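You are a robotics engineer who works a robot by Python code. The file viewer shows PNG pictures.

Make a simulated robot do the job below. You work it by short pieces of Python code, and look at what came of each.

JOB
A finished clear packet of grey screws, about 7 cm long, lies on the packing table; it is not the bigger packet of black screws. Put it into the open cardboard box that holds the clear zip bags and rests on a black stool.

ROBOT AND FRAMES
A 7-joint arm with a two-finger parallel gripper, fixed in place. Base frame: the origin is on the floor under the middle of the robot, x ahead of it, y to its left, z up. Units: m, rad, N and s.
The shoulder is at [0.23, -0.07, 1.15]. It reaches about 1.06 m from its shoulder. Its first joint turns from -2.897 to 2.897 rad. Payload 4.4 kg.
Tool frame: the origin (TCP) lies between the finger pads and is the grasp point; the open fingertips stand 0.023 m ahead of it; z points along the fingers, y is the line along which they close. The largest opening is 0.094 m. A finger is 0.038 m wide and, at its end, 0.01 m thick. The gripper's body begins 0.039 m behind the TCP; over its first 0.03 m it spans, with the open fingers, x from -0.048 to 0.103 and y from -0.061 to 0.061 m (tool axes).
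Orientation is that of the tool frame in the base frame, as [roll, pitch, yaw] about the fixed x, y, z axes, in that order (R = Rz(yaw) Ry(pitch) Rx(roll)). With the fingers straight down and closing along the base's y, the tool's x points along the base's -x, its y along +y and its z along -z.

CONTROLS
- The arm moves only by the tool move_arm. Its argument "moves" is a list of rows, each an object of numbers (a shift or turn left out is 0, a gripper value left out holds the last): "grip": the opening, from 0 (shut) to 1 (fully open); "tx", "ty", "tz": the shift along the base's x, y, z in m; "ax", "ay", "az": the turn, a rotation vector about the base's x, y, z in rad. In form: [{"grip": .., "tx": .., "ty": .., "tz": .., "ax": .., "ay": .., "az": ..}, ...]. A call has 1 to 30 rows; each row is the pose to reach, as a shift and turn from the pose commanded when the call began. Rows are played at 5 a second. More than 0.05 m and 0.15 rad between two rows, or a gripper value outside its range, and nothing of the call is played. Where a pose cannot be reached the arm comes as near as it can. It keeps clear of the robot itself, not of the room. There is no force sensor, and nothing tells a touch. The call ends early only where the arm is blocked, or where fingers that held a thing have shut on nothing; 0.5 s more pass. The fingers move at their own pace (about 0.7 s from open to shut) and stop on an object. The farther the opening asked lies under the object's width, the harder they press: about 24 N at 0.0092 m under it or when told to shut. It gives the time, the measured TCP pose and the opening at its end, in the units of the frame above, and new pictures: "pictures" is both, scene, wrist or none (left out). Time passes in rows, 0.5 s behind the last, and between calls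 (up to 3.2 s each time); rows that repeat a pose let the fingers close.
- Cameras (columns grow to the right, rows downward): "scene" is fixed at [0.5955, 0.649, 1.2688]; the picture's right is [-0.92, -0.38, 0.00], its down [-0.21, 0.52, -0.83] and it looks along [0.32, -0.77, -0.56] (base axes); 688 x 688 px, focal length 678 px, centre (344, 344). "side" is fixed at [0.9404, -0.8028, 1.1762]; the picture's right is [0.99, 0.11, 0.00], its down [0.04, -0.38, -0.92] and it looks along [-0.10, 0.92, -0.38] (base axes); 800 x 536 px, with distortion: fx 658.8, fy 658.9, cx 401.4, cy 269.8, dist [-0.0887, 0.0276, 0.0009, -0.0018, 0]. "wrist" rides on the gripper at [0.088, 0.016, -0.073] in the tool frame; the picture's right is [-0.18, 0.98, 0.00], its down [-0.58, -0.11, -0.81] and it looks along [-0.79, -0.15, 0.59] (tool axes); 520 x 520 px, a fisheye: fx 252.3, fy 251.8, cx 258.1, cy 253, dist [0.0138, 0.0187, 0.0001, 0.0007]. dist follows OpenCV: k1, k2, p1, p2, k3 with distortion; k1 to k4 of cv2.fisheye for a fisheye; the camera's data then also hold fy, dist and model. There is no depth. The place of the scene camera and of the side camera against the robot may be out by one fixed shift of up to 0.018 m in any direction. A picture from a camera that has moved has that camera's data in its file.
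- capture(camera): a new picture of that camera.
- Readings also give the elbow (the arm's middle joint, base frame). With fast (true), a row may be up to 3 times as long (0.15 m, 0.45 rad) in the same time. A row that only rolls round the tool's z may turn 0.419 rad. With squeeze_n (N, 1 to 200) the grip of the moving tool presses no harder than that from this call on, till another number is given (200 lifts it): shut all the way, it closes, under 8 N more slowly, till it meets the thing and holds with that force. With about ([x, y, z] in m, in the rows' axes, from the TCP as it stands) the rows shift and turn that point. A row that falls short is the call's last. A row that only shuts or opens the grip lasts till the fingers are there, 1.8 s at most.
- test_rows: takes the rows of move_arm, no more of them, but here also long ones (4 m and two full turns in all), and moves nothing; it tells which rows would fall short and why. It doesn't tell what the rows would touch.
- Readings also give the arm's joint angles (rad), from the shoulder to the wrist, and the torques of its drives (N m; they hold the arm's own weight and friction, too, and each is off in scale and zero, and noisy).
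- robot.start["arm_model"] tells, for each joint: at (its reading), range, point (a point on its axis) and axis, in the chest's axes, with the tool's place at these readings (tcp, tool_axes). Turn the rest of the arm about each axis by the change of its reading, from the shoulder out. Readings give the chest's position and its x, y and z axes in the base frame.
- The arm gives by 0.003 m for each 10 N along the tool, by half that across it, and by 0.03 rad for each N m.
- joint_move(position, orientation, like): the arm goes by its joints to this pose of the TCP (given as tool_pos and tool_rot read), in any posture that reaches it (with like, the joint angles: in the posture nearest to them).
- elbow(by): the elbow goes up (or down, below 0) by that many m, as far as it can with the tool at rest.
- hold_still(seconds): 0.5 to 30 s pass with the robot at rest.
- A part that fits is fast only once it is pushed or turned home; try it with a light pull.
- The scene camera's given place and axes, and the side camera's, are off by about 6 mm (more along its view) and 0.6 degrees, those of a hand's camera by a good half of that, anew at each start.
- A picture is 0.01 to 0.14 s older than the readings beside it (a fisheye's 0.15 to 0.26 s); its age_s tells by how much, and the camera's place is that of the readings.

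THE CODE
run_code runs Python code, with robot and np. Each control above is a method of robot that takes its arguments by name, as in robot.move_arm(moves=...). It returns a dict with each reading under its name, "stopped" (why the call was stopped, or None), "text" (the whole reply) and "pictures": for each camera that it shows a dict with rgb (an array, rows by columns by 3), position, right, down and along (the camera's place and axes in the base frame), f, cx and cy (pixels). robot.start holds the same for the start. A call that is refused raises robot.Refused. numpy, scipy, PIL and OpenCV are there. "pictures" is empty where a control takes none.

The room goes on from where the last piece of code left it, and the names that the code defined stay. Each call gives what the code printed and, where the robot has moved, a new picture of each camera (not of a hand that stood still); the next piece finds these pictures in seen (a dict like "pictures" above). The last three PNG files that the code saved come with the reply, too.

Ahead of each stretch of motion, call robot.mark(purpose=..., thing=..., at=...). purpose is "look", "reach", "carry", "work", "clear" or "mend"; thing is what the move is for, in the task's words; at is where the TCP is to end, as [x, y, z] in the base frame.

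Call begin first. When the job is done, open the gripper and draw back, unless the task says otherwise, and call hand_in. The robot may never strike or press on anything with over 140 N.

Request:
begin()

```text
The code runs in /workdir/runs/start0.
time_s: 0.0
tool_pos: [0.6777, -0.3497, 0.9874]
tool_rot: [-3.141, 0.0, 3.139]
gripper_width: 0.0936
joint angles: [0.56, 0.595, 0.002, 2.059, -0.002, 0.485, -0.555]
joint torques: [1.86, -29.32, -1.03, -7.07, 0.05, -0.08, 0.35]
elbow: [0.4818, -0.227, 1.5132]
chest position: [0.2312, -0.0006, 1.1501]
chest axes: [[1.0, 0.0, -0.0013], [0.0, 1.0, 0.0007], [0.0013, -0.0007, 1.0]]
at 0 s; pictures: scene, wrist, side
```

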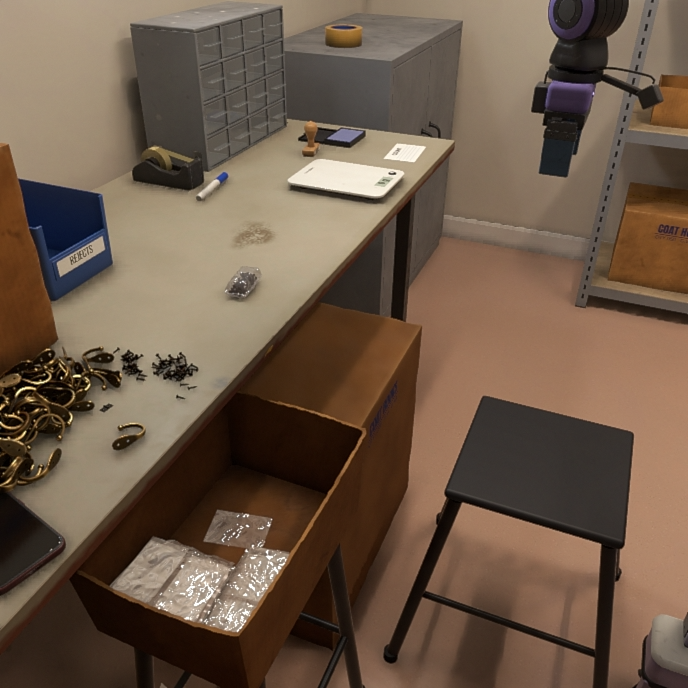

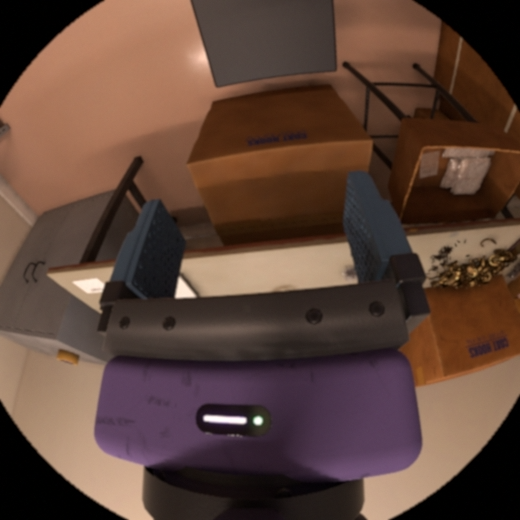

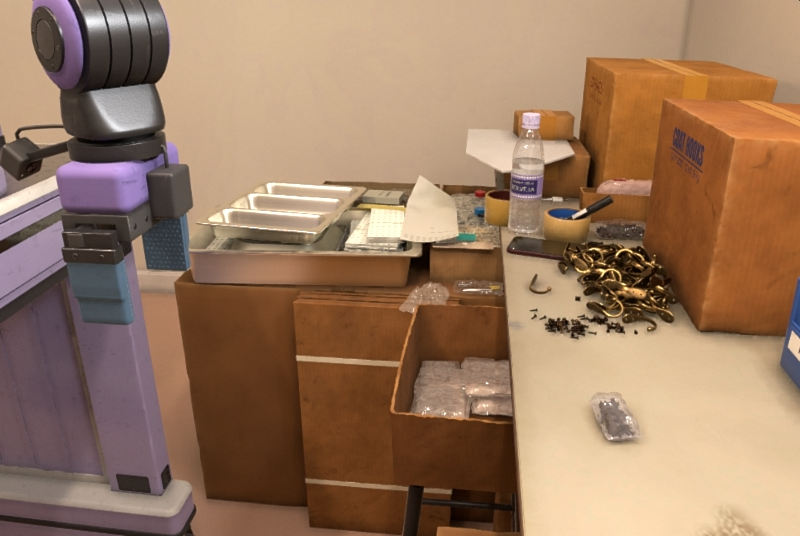

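```python
import numpy as np, cv2
from PIL import Image
S=robot.start
print(S.keys())
print(S['text'])
print(S['arm_model'])
P=S['pictures']
for k,v in P.items():
    print(k,{a:b for a,b in v.items() if a!='rgb'})
def crop(pic,x0,y0,x1,y1,s,name):
    im=Image.fromarray(pic['rgb'].astype(np.uint8)).crop((x0,y0,x1,y1)).resize(((x1-x0)*s,(y1-y0)*s),Image.BICUBIC)
    im.save(name)
crop(P['scene'],200,240,290,330,10,'a.png')
crop(P['side'],570,375,660,465,10,'b.png')
crop(P['side'],380,150,700,530,3,'c.png')
```

```text
dict_keys(['stopped', 'text', 'time_s', 'tool_pos', 'tool_rot', 'gripper_width', 'joint angles', 'joint torques', 'elbow', 'chest position', 'chest axes', 'pictures', 'arm_model'])
time_s: 0.0
tool_pos: [0.6777, -0.3497, 0.9874]
tool_rot: [-3.141, 0.0, 3.139]
gripper_width: 0.0936
joint angles: [0.56, 0.595, 0.002, 2.059, -0.002, 0.485, -0.555]
joint torques: [1.86, -29.32, -1.03, -7.07, 0.05, -0.08, 0.35]
elbow: [0.4818, -0.227, 1.5132]
chest position: [0.2312, -0.0006, 1.1501]
chest axes: [[1.0, 0.0, -0.0013], [0.0, 1.0, 0.0007], [0.0013, -0.0007, 1.0]]
{'at': [0.55973, 0.59568, 0.00227, 2.05949, -0.00244, 0.48503, -0.55554], 'range': [[-2.86234, 2.86234], [-1.46608, 2.05949], [-2.56563, 2.56563], [0.03491, 2.56563], [-2.86234, 2.86234], [-2.00713, 2.00713], [-3.00197, 3.00197]], 'point': [[-0.0013, -0.0693, -0.1594], [-0.0015, -0.0691, 0.0006], [0.0649, -0.1107, 0.1166], [0.2492, -0.2261, 0.3637], [0.3333, -0.2784, 0.2664], [0.4453, -0.3479, 0.018], [0.4455, -0.348, -0.052]], 'axis': [[0.0013, -0.0007, -1.0], [0.5309, 0.8474, 0.0001], [0.4744, -0.2973, 0.8286], [0.5292, 0.8485, 0.0014], [0.3984, -0.2471, -0.8833], [0.5274, 0.8496, 0.0002], [0.0026, -0.0014, -1.0]], 'slides': [False, False, False, False, False, False, False], 'tcp': [0.4458, -0.3481, -0.159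], 'tool_axes': [[-1.0, 0.0, -0.0026], [0.0, 1.0, -0.0014], [0.0026, -0.0014, -1.0]]}
scene {'position': array([0.5955, 0.649 , 1.2688]), 'right': array([-0.9249, -0.3801,  0.    ]), 'down': array([-0.212 ,  0.5158, -0.8301]), 'along': array([ 0.3155, -0.7678, -0.5576]), 'f': 678.0, 'cx': 344.0, 'cy': 344.0, 'age_s': 0.013}
wrist {'position': array([ 0.5913, -0.3332,  1.0599]), 'right': array([0.1851, 0.9827, 0.001 ]), 'down': array([ 0.5816, -0.1104,  0.806 ]), 'along': array([ 0.7921, -0.1486, -0.592 ]), 'f': 252.3, 'cx': 258.1, 'cy': 253.0, 'fy': 251.8, 'dist': array([0.0138, 0.0187, 0.0001, 0.0007]), 'model': 'fisheye', 'age_s': 0.196}
side {'position': array([ 0.9404, -0.8028,  1.1762]), 'right': array([0.9937, 0.1119, 0.    ]), 'down': array([ 0.0429, -0.3809, -0.9236]), 'along': array([-0.1033,  0.9178, -0.3833]), 'f': 658.8, 'cx': 401.4, 'cy': 269.8, 'fy': 658.9, 'dist': array([-0.0887,  0.0276,  0.0009, -0.0018,  0.    ]), 'model': 'radial', 'age_s': 0.022}
at 0 s; pictures: a.png, b.png, c.png
```

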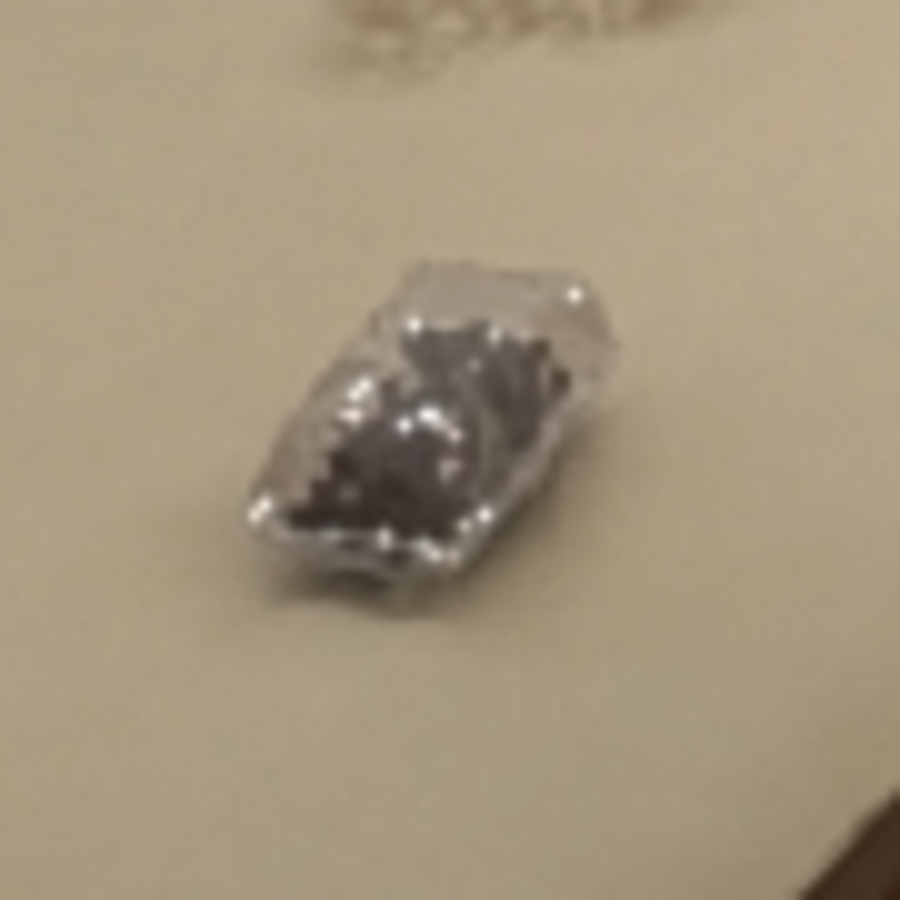

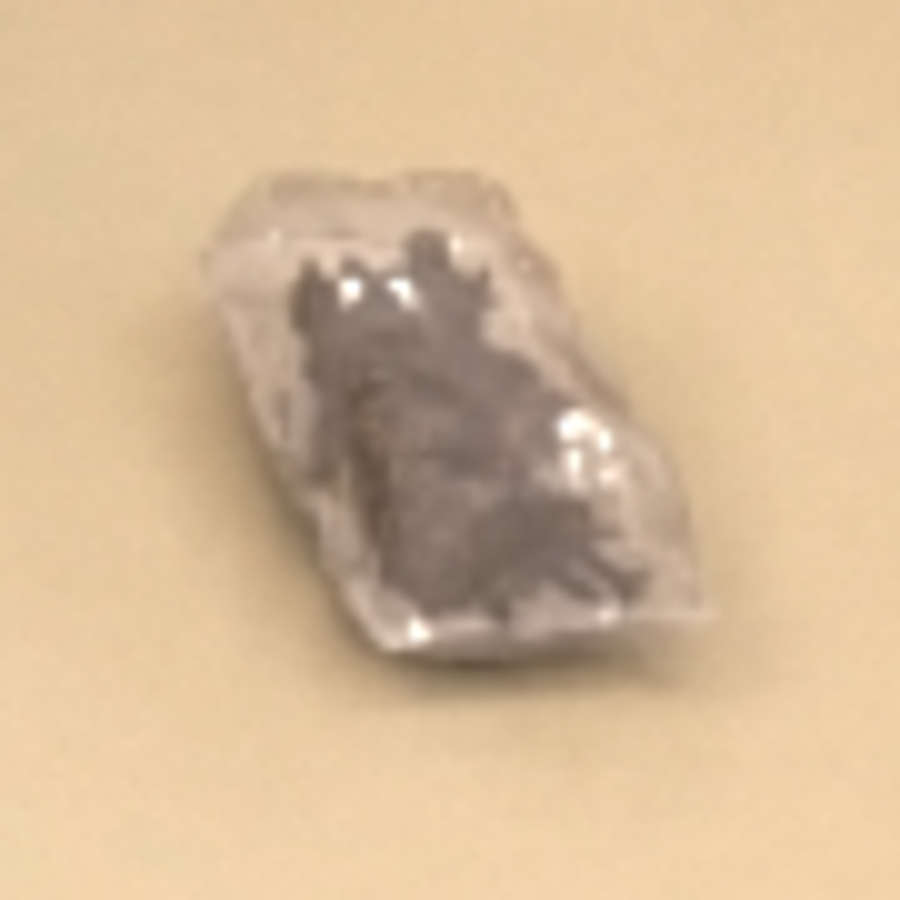

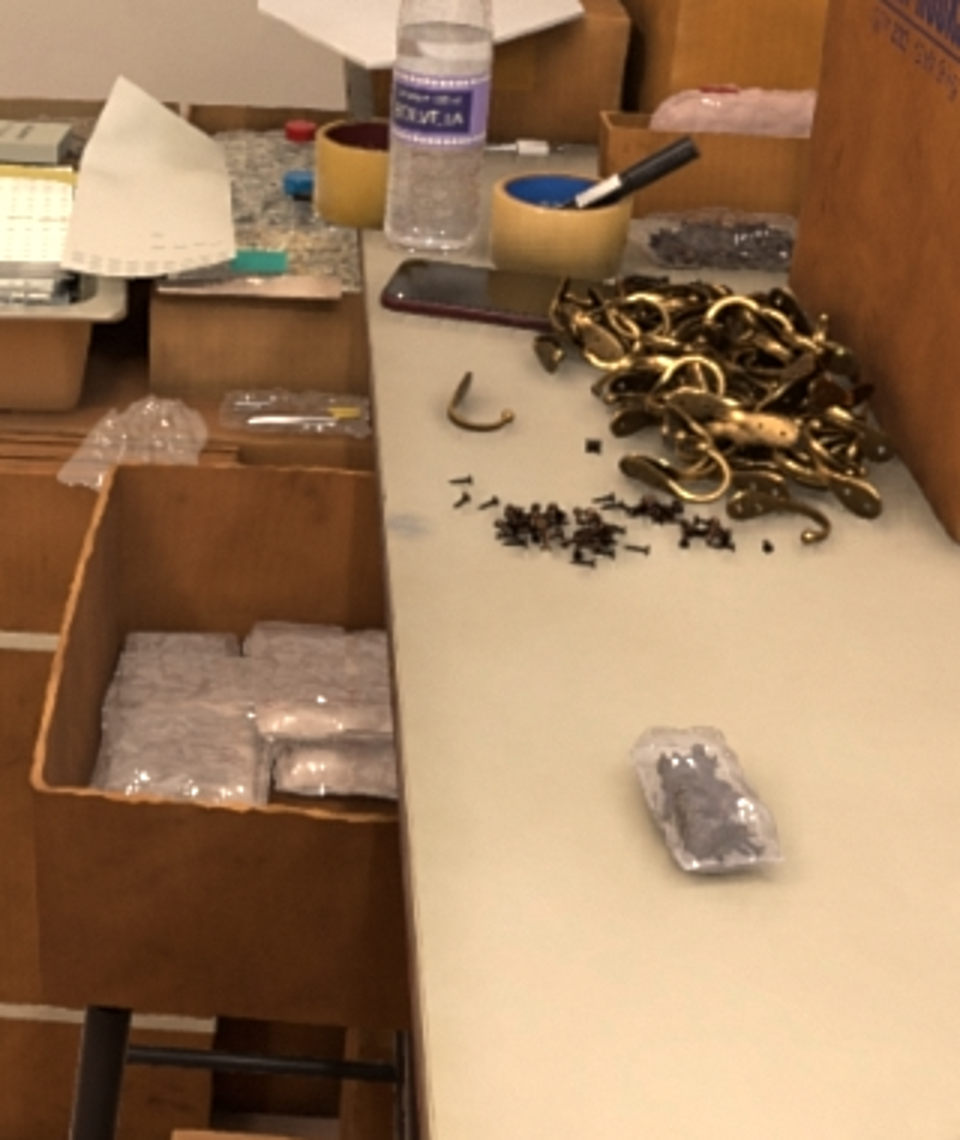

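```python
def Kmat(p): return np.array([[p['f'],0,p['cx']],[0,p.get('fy',p['f']),p['cy']],[0,0,1.]])
def Rm(p): return np.array([p['right'],p['down'],p['along']]).T
def ray(p,u,v):
    pt=np.array([[[u,v]]],float)
    m=p.get('model')
    if m=='fisheye': n=cv2.fisheye.undistortPoints(pt,Kmat(p),np.array(p['dist'],float)).ravel()
    elif m: n=cv2.undistortPoints(pt,Kmat(p),np.array(p['dist'],float)).ravel()
    else: n=np.array([(u-p['cx'])/p['f'],(v-p['cy'])/p['f']])
    d=Rm(p)@np.array([n[0],n[1],1]); return np.array(p['position'],float),d/np.linalg.norm(d)
def proj(p,X):
    X=np.atleast_2d(np.array(X,float)); c=(X-p['position'])@Rm(p)
    m=p.get('model')
    if m=='fisheye':
        r=np.hypot(c[:,0],c[:,1]); th=np.arctan2(r,c[:,2]); k=p['dist']
        td=th*(1+k[0]*th**2+k[1]*th**4+k[2]*th**6+k[3]*th**8)
        return np.c_[p['f']*td*c[:,0]/r+p['cx'],p['fy']*td*c[:,1]/r+p['cy']]
    return cv2.projectPoints(c,np.zeros(3),np.zeros(3),Kmat(p),np.array(p['dist'],float) if m else None)[0].reshape(-1,2)
def tri(*obs):
    A=np.zeros((3,3));b=np.zeros(3);rs=[ray(*o) for o in obs]
    for o,d in rs:
        M=np.eye(3)-np.outer(d,d);A+=M;b+=M@o
    X=np.linalg.solve(A,b)
    return X.round(4),[round(float(np.linalg.norm(np.cross(X-o,d))),4) for o,d in rs]
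def onz(p,u,v,z):
    o,d=ray(p,u,v); return (o+d*(z-o[2])/d[2]).round(4)
sc,sd,wr=P['scene'],P['side'],P['wrist']
print('packet',tri((sc,243,283),(sd,615,417)))
print('sq',tri((sc,106,407.5),(sd,577.5,298.5)))
print('hook ball',tri((sc,120.5,427),(sd,549,288.5)))
print('stain',tri((sc,219,383),(sd,515,324)))
print('box corner',tri((sc,364,431),(sd,391,411)))
print('box corner2',tri((sc,239,635),(sd,417,305)))
crop(sc,70,330,250,470,6,'a.png')
crop(sd,505,260,665,350,7,'b.png')
crop(sc,50,370,390,688,3,'c.png')
```

```text
packet (array([ 1.1089, -0.1727,  0.7455]), [0.0012, 0.0012])
sq (array([1.1127, 0.16  , 0.7384]), [0.0005, 0.0005])
hook ball (array([1.07  , 0.1861, 0.7419]), [0.0004, 0.0004])
stain (array([1.0103, 0.063 , 0.7375]), [0.0009, 0.0009])
box corner (array([ 0.8411, -0.0291,  0.6372]), [0.0025, 0.0025])
box corner2 (array([0.8463, 0.3136, 0.6403]), [0.002, 0.002])
at 0 s; pictures: a.png, b.png, c.png
```

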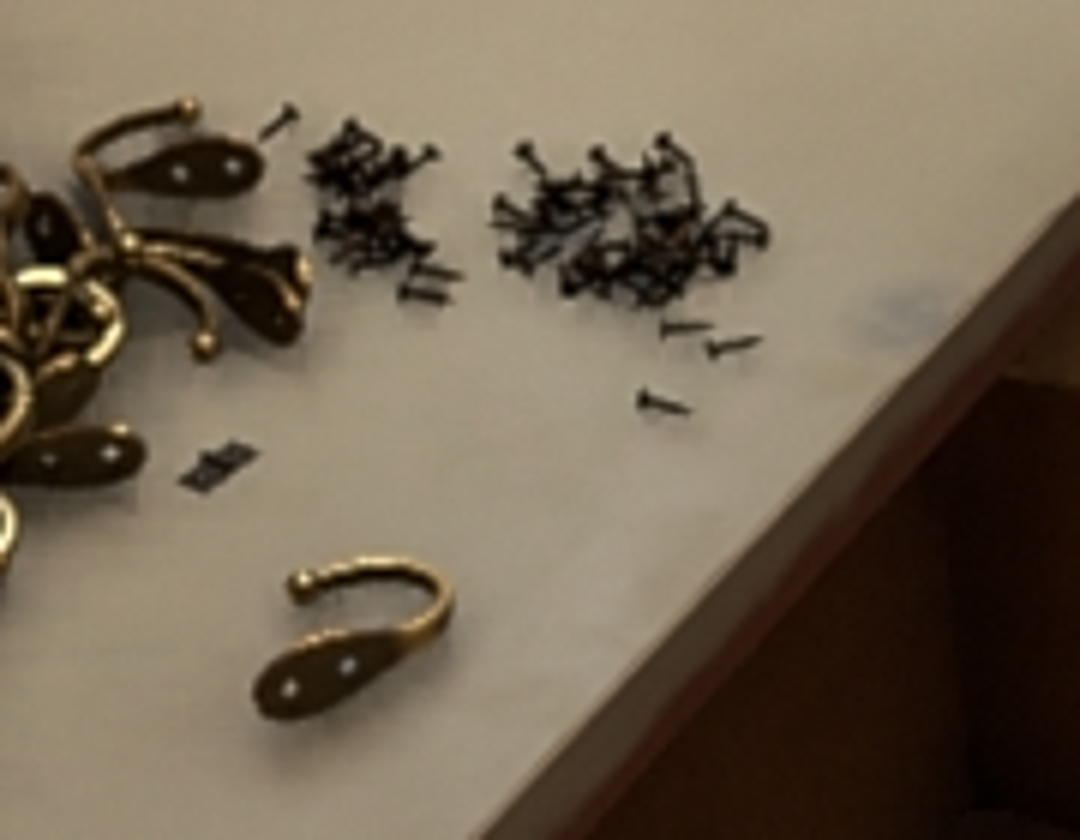

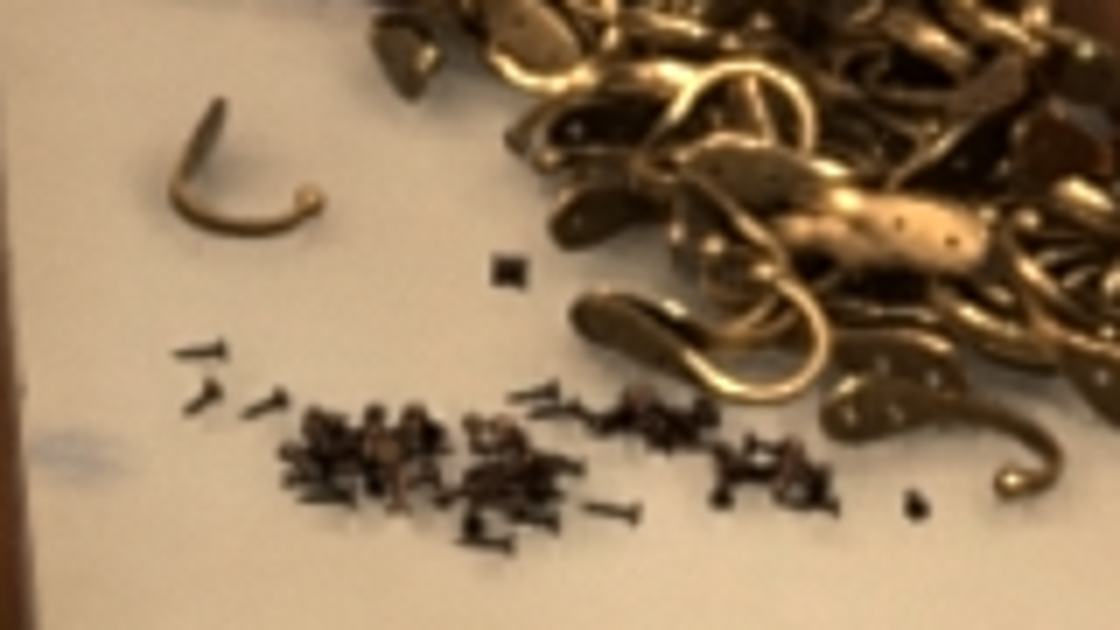

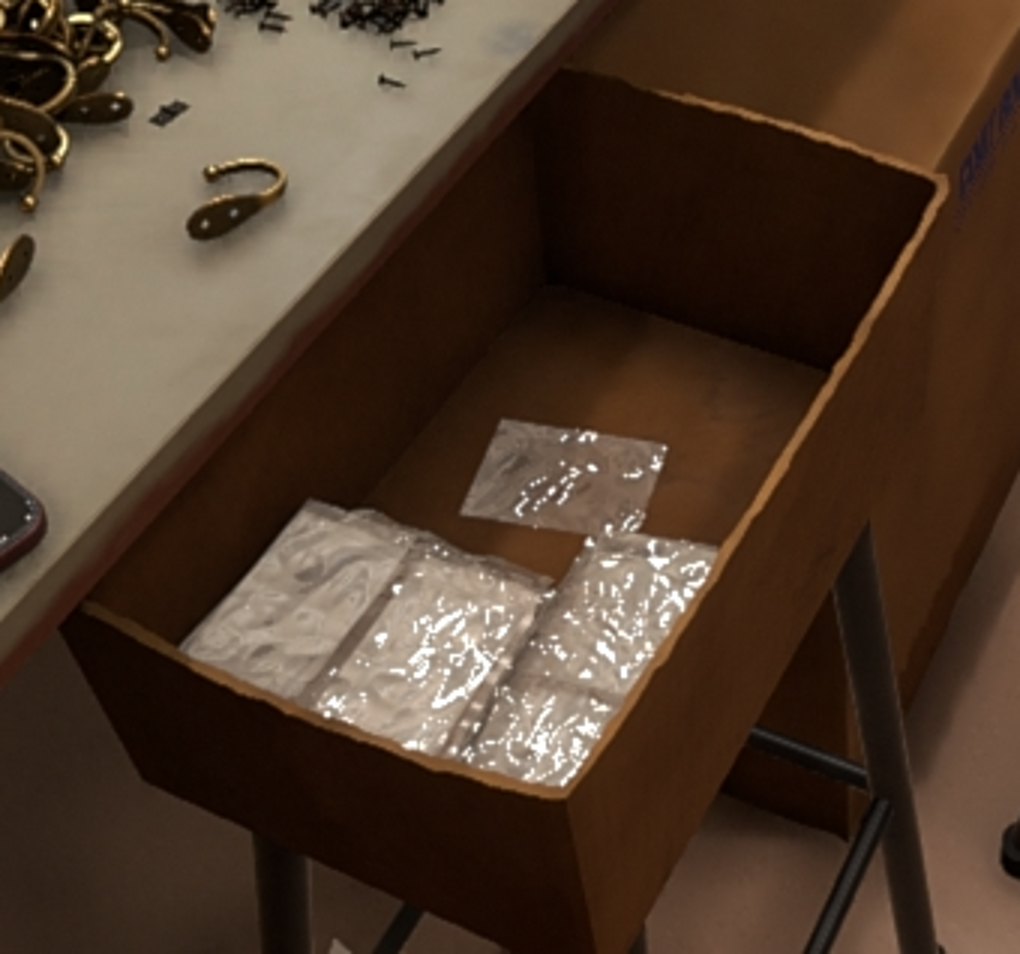

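```python
zt=0.737
print('table edge', [onz(sc,*q,zt) for q in [(149,470),(250,363),(0,630),(454,141)]], [onz(sd,*q,zt) for q in [(521,530),(507,310)]])
print('pk sd',[onz(sd,570+u/10-.5,375+v/10-.5,0.748) for u,v in [(205,265),(270,180),(490,180),(715,612),(385,650),(290,490),(600,380)]])
print('pk sc',[onz(sc,200+u/10-.5,240+v/10-.5,0.748) for u,v in [(250,515),(450,570),(615,340),(580,285),(415,265)]])
print('box rim',[onz(sc,*q,0.638) for q in [(364,431),(239,635),(76,571),(238,393)]])
# floor
for z in [0.48,0.49,0.5,0.51,0.52]:
    print(z,onz(sc,50+547/3,370+287/3,z),onz(sc,50+145/3,370+778/3,z),onz(sd,394,484,z), onz(sc,50+567/3,370+477/3,z))
from scipy.spatial.transform import Rotation as Rot
def toolpts(r,pts):
    R=Rot.from_euler('xyz',r['tool_rot']).as_matrix(); return np.array(r['tool_pos'])+np.array(pts)@R.T
def tips(r):
    w=r['gripper_width']/2
    return toolpts(r,[[sx*0.019,sy*(w+t),0.023] for sx in(-1,1) for sy in(-1,1) for t in (0,0.01)])
from PIL import ImageDraw
def cropm(pic,x0,y0,x1,y1,s,name,X):
    im=Image.fromarray(pic['rgb'].astype(np.uint8)).crop((x0,y0,x1,y1)).resize(((x1-x0)*s,(y1-y0)*s),Image.BICUBIC)
    d=ImageDraw.Draw(im)
    for u,v in proj(pic,X):
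        a=(u+.5-x0)*s;b=(v+.5-y0)*s;d.ellipse((a-3,b-3,a+3,b+3),fill=(255,0,0))
    im.save(name)
cropm(sc,510,100,610,200,9,'a.png',tips(S))
cropm(sd,50,190,210,340,6,'b.png',tips(S))
cropm(wr,0,0,520,520,2,'c.png',np.r_[tips(S),[[1.1089,-0.1727,0.7455],[0.8411,-0.0291,0.6372],[0.8463,0.3136,0.6403],[1.07,0.1861,0.7419]]])
```

```text
table edge [array([1.0005, 0.2287, 0.737 ]), array([0.9963, 0.0075, 0.737 ]), array([1.0029, 0.4396, 0.737 ]), array([ 0.9894, -1.044 ,  0.737 ])] [array([ 0.9973, -0.3451,  0.737 ]), array([0.9995, 0.1085, 0.737 ])]
pk sd [array([ 1.0858, -0.1456,  0.748 ]), array([ 1.0962, -0.1268,  0.748 ]), array([ 1.1224, -0.1243,  0.748 ]), array([ 1.131 , -0.2075,  0.748 ]), array([ 1.0943, -0.2174,  0.748 ]), array([ 1.0887, -0.1893,  0.748 ]), array([ 1.1273, -0.1649,  0.748 ])]
pk sc [array([ 1.1188, -0.1344,  0.748 ]), array([ 1.0815, -0.1311,  0.748 ]), array([ 1.0936, -0.2073,  0.748 ]), array([ 1.1081, -0.2222,  0.748 ]), array([ 1.1369, -0.2181,  0.748 ])]
box rim [array([ 0.8434, -0.0281,  0.638 ]), array([0.8493, 0.3125, 0.638 ]), array([1.0561, 0.3131, 0.638 ]), array([ 1.0498, -0.0364,  0.638 ])]
0.48 [ 1.0753 -0.0349  0.48  ] [1.0838 0.2898 0.48  ] [8.386e-01 6.000e-04 4.800e-01] [0.9988 0.0774 0.48  ]
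0.49 [ 1.0692 -0.0263  0.49  ] [1.0776 0.2944 0.49  ] [ 0.8401 -0.0109  0.49  ] [0.9937 0.0846 0.49  ]
0.5 [ 1.0631 -0.0176  0.5   ] [1.0714 0.2989 0.5   ] [ 0.8415 -0.0225  0.5   ] [0.9886 0.0919 0.5   ]
0.51 [ 1.0571 -0.0089  0.51  ] [1.0652 0.3035 0.51  ] [ 0.843 -0.034  0.51 ] [0.9835 0.0991 0.51  ]
0.52 [ 1.051e+00 -3.000e-04  5.200e-01] [1.059 0.308 0.52 ] [ 0.8445 -0.0456  0.52  ] [0.9783 0.1064 0.52  ]
at 0 s; pictures: a.png, b.png, c.png
```

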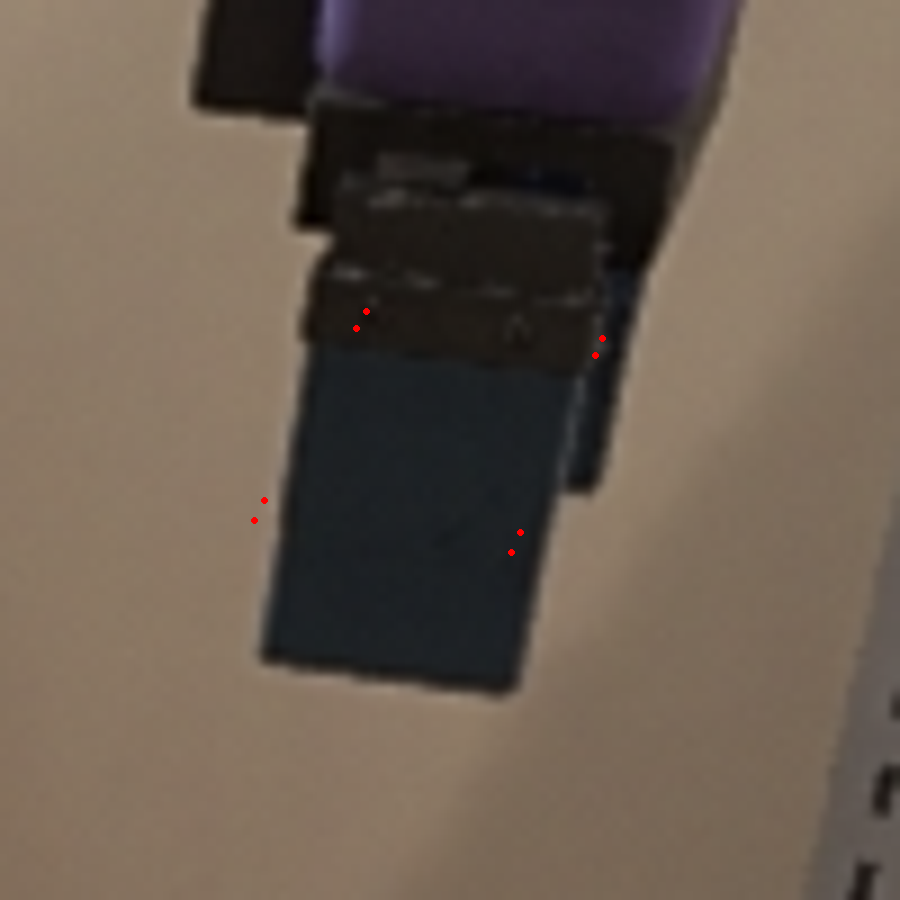

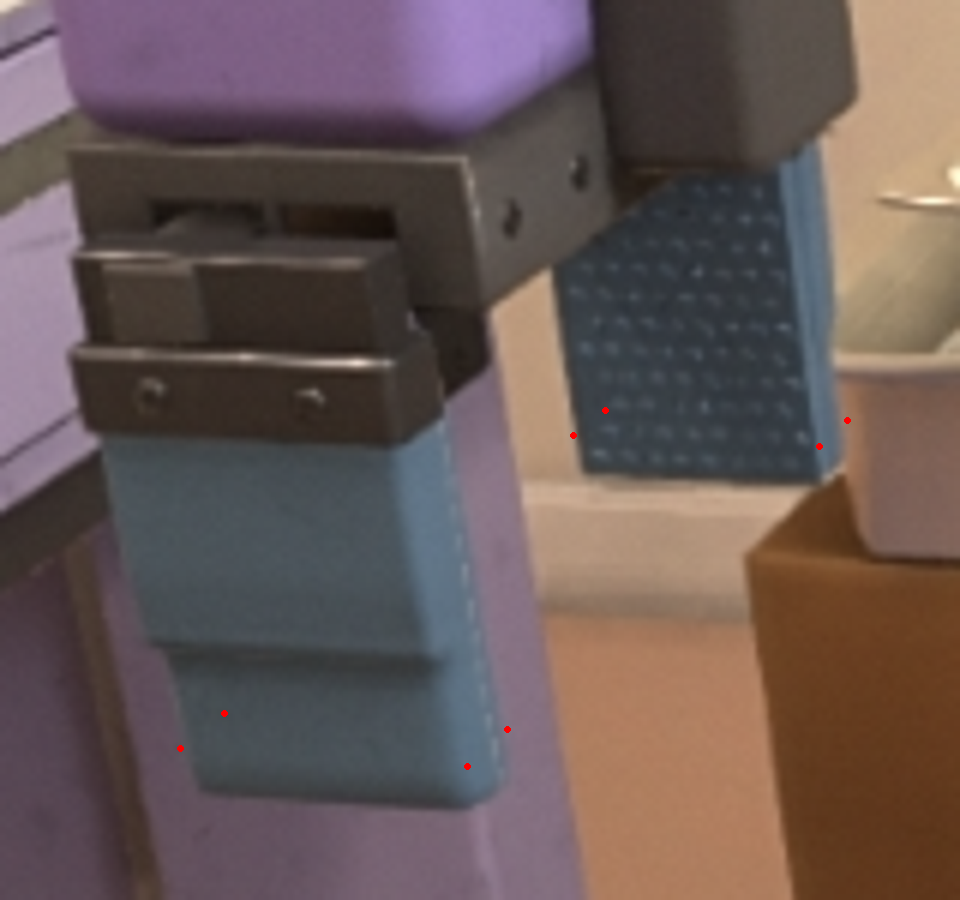

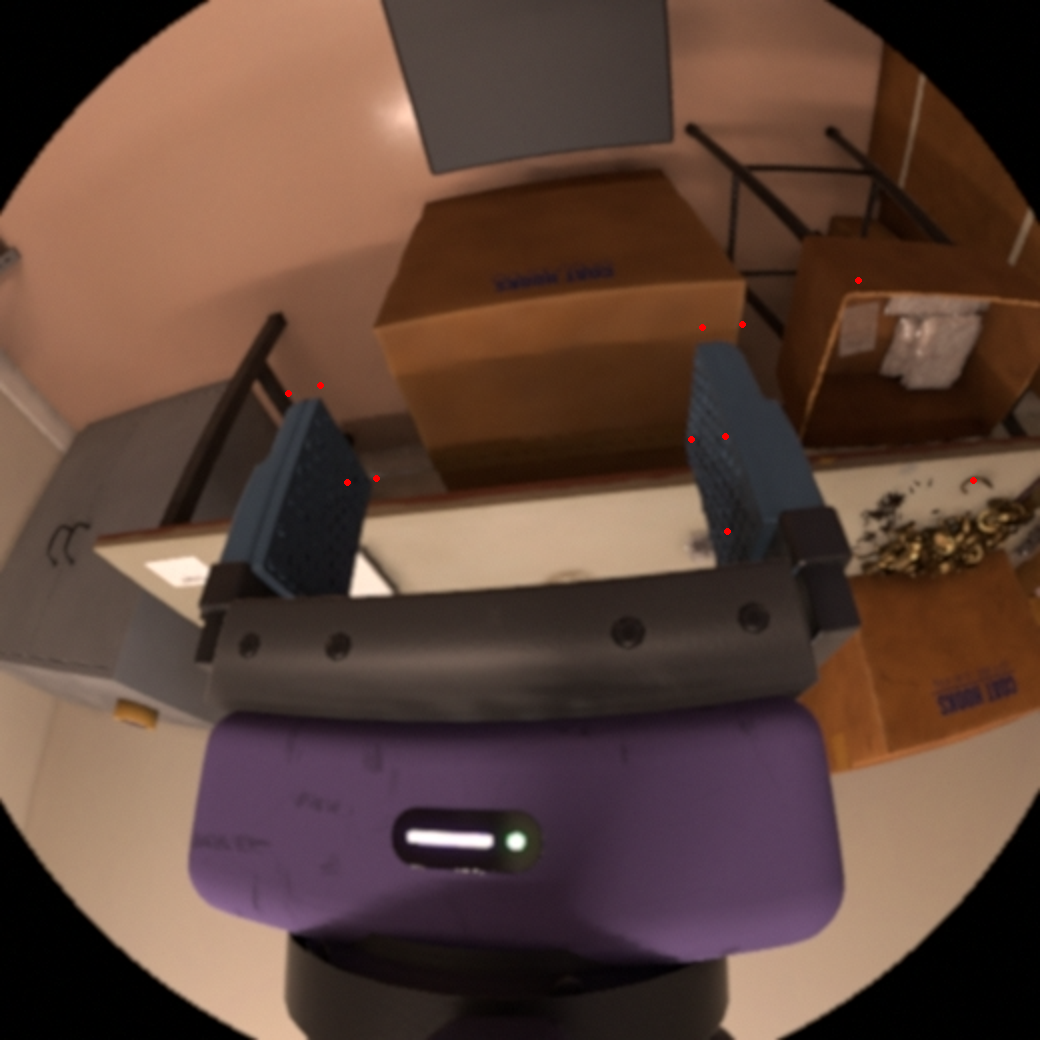

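```python
def avg(cam,n=6):
    ps=[robot.capture(camera=cam)['pictures'][cam] for i in range(n)]
    p=dict(ps[-1]); p['rgb']=np.mean([q['rgb'].astype(float) for q in ps],0).round().astype(np.uint8); return p
crop(wr,330,100,520,300,6,'a.png')
crop(wr,20,130,240,380,5,'b.png')
crop(sc,270,0,480,210,5,'c.png')
```

```text
at 0 s; pictures: a.png, b.png, c.png
```

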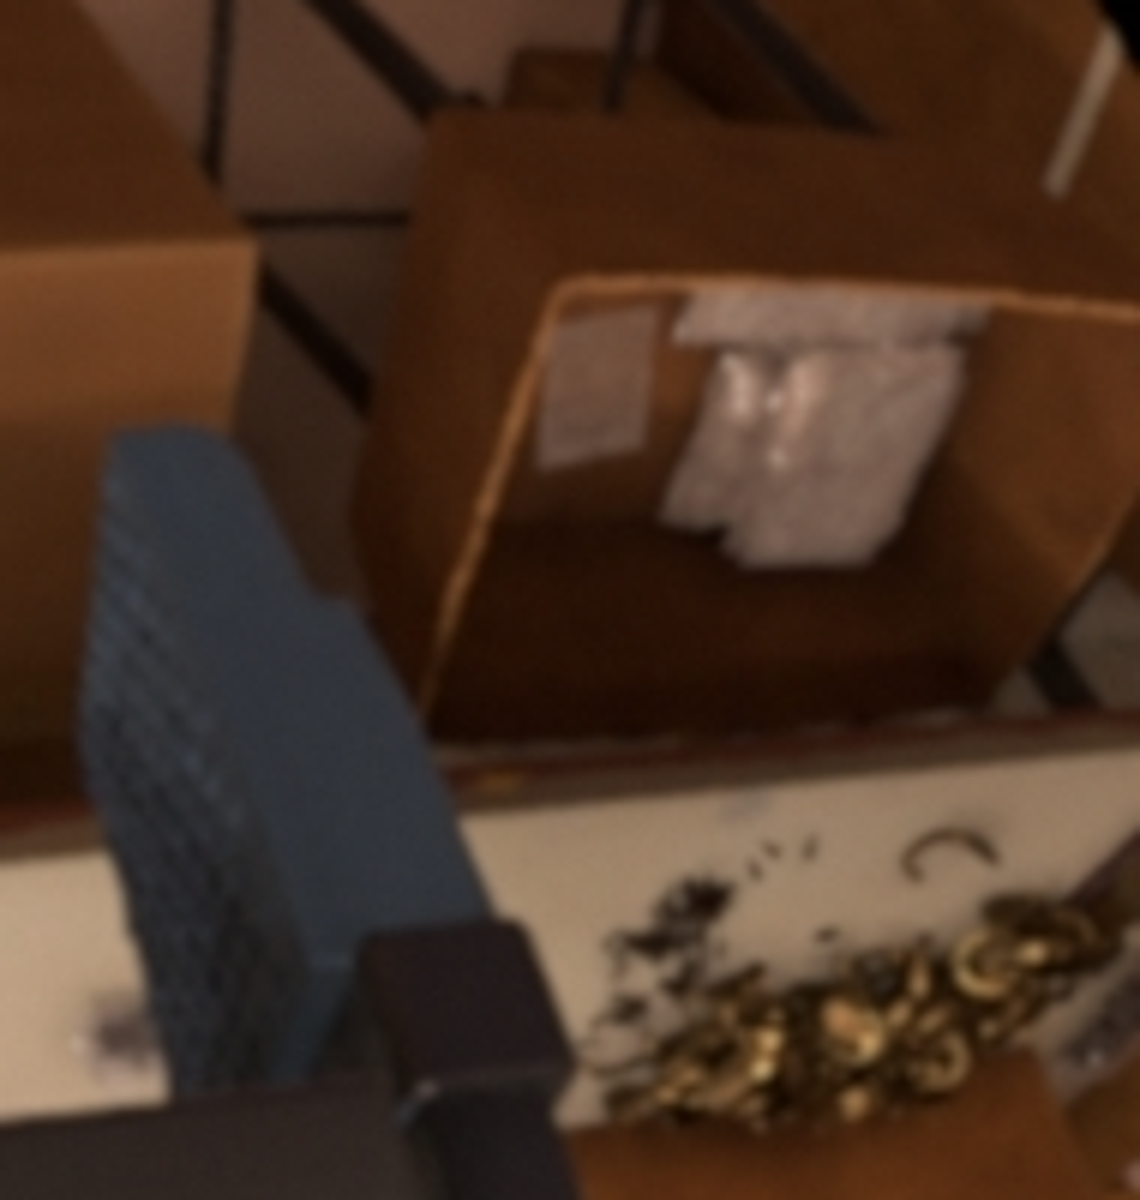

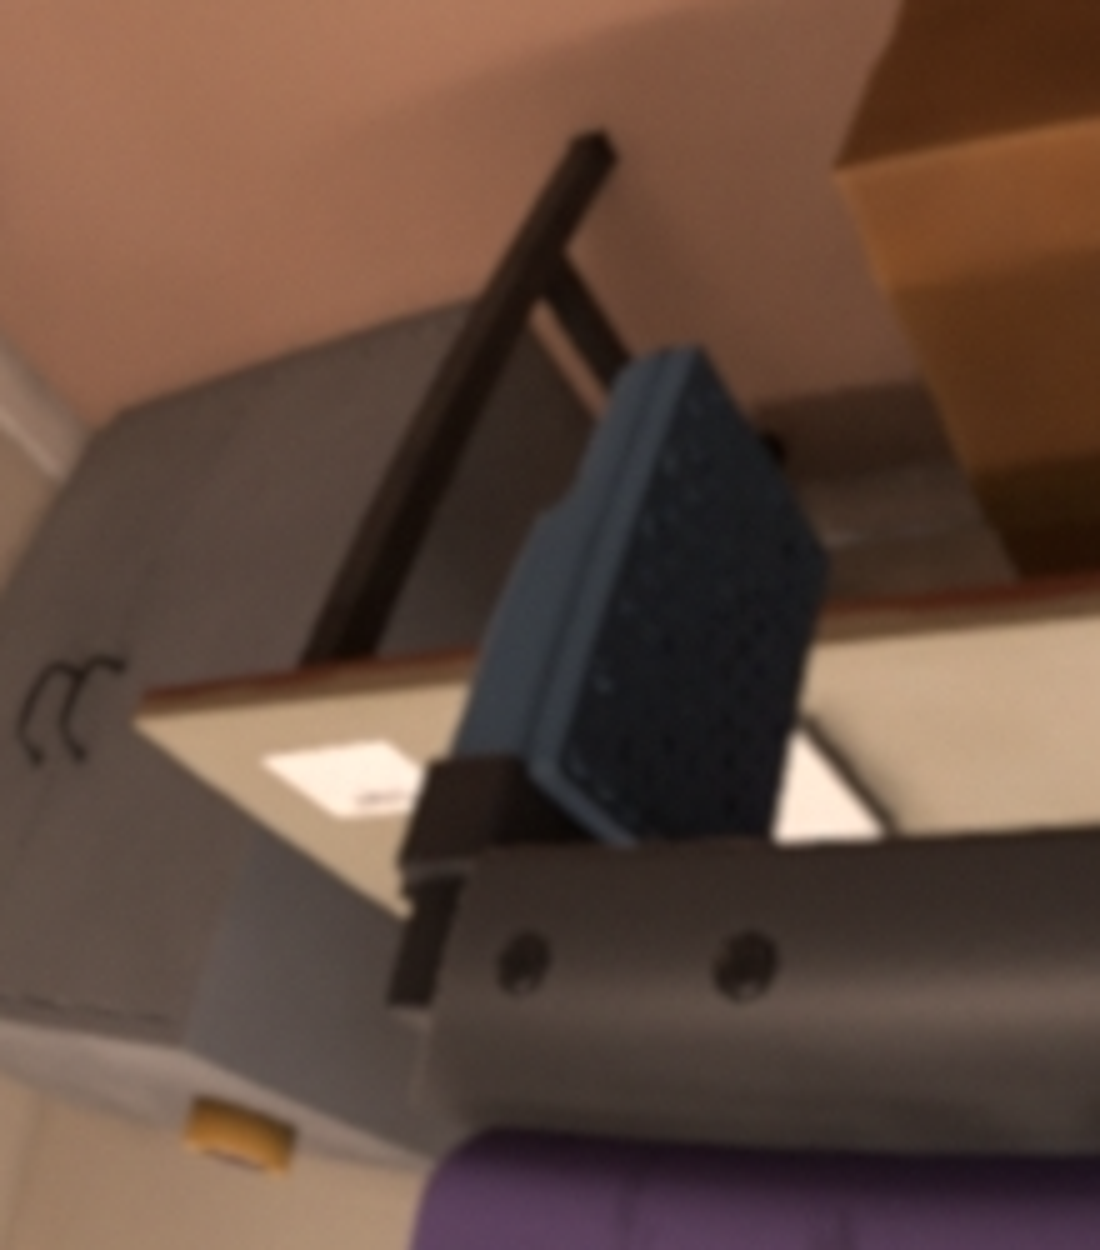

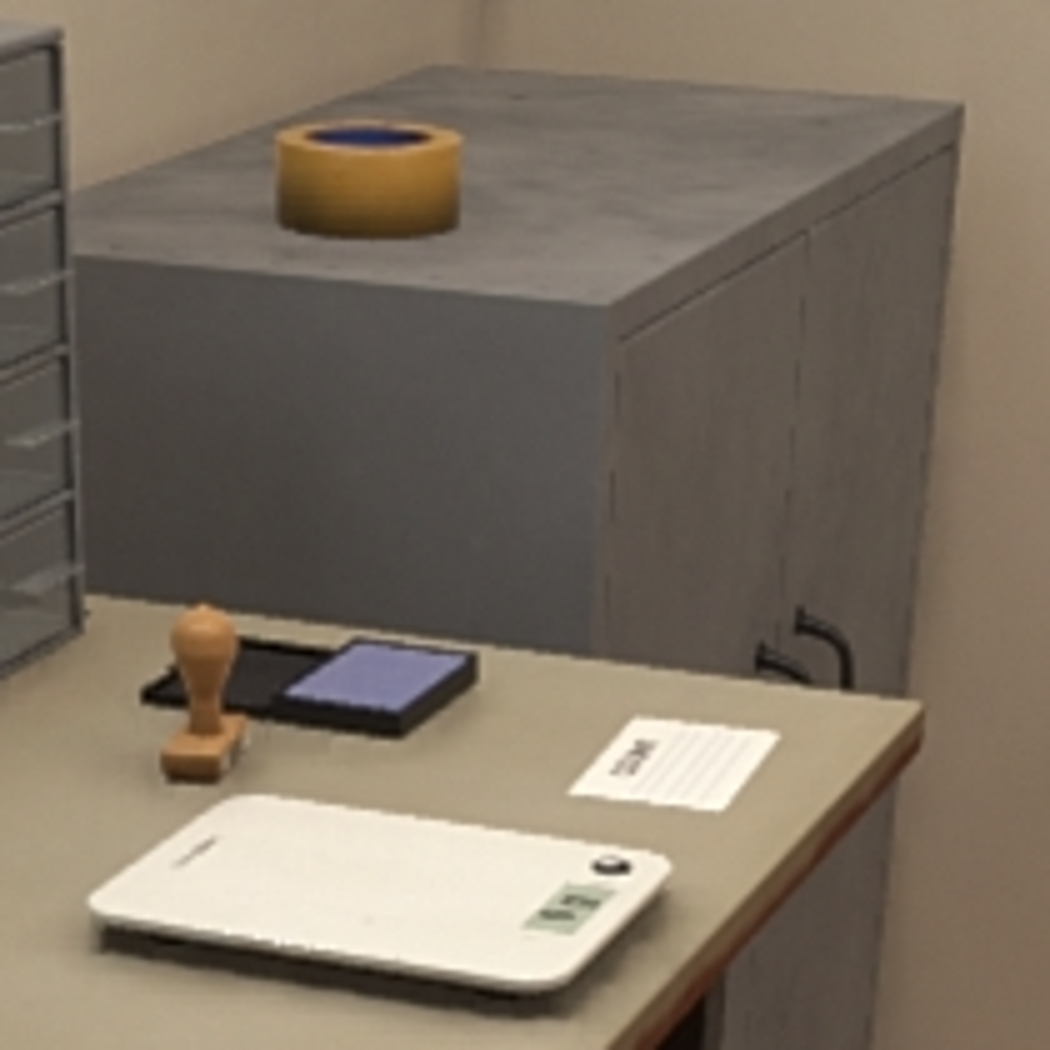

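```python
crop(wr,180,40,430,190,5,'d.png')
crop(sc,330,300,660,688,3,'e.png')
crop(sd,380,280,540,440,6,'f.png')
```

```text
at 0 s; pictures: d.png, e.png, f.png
```

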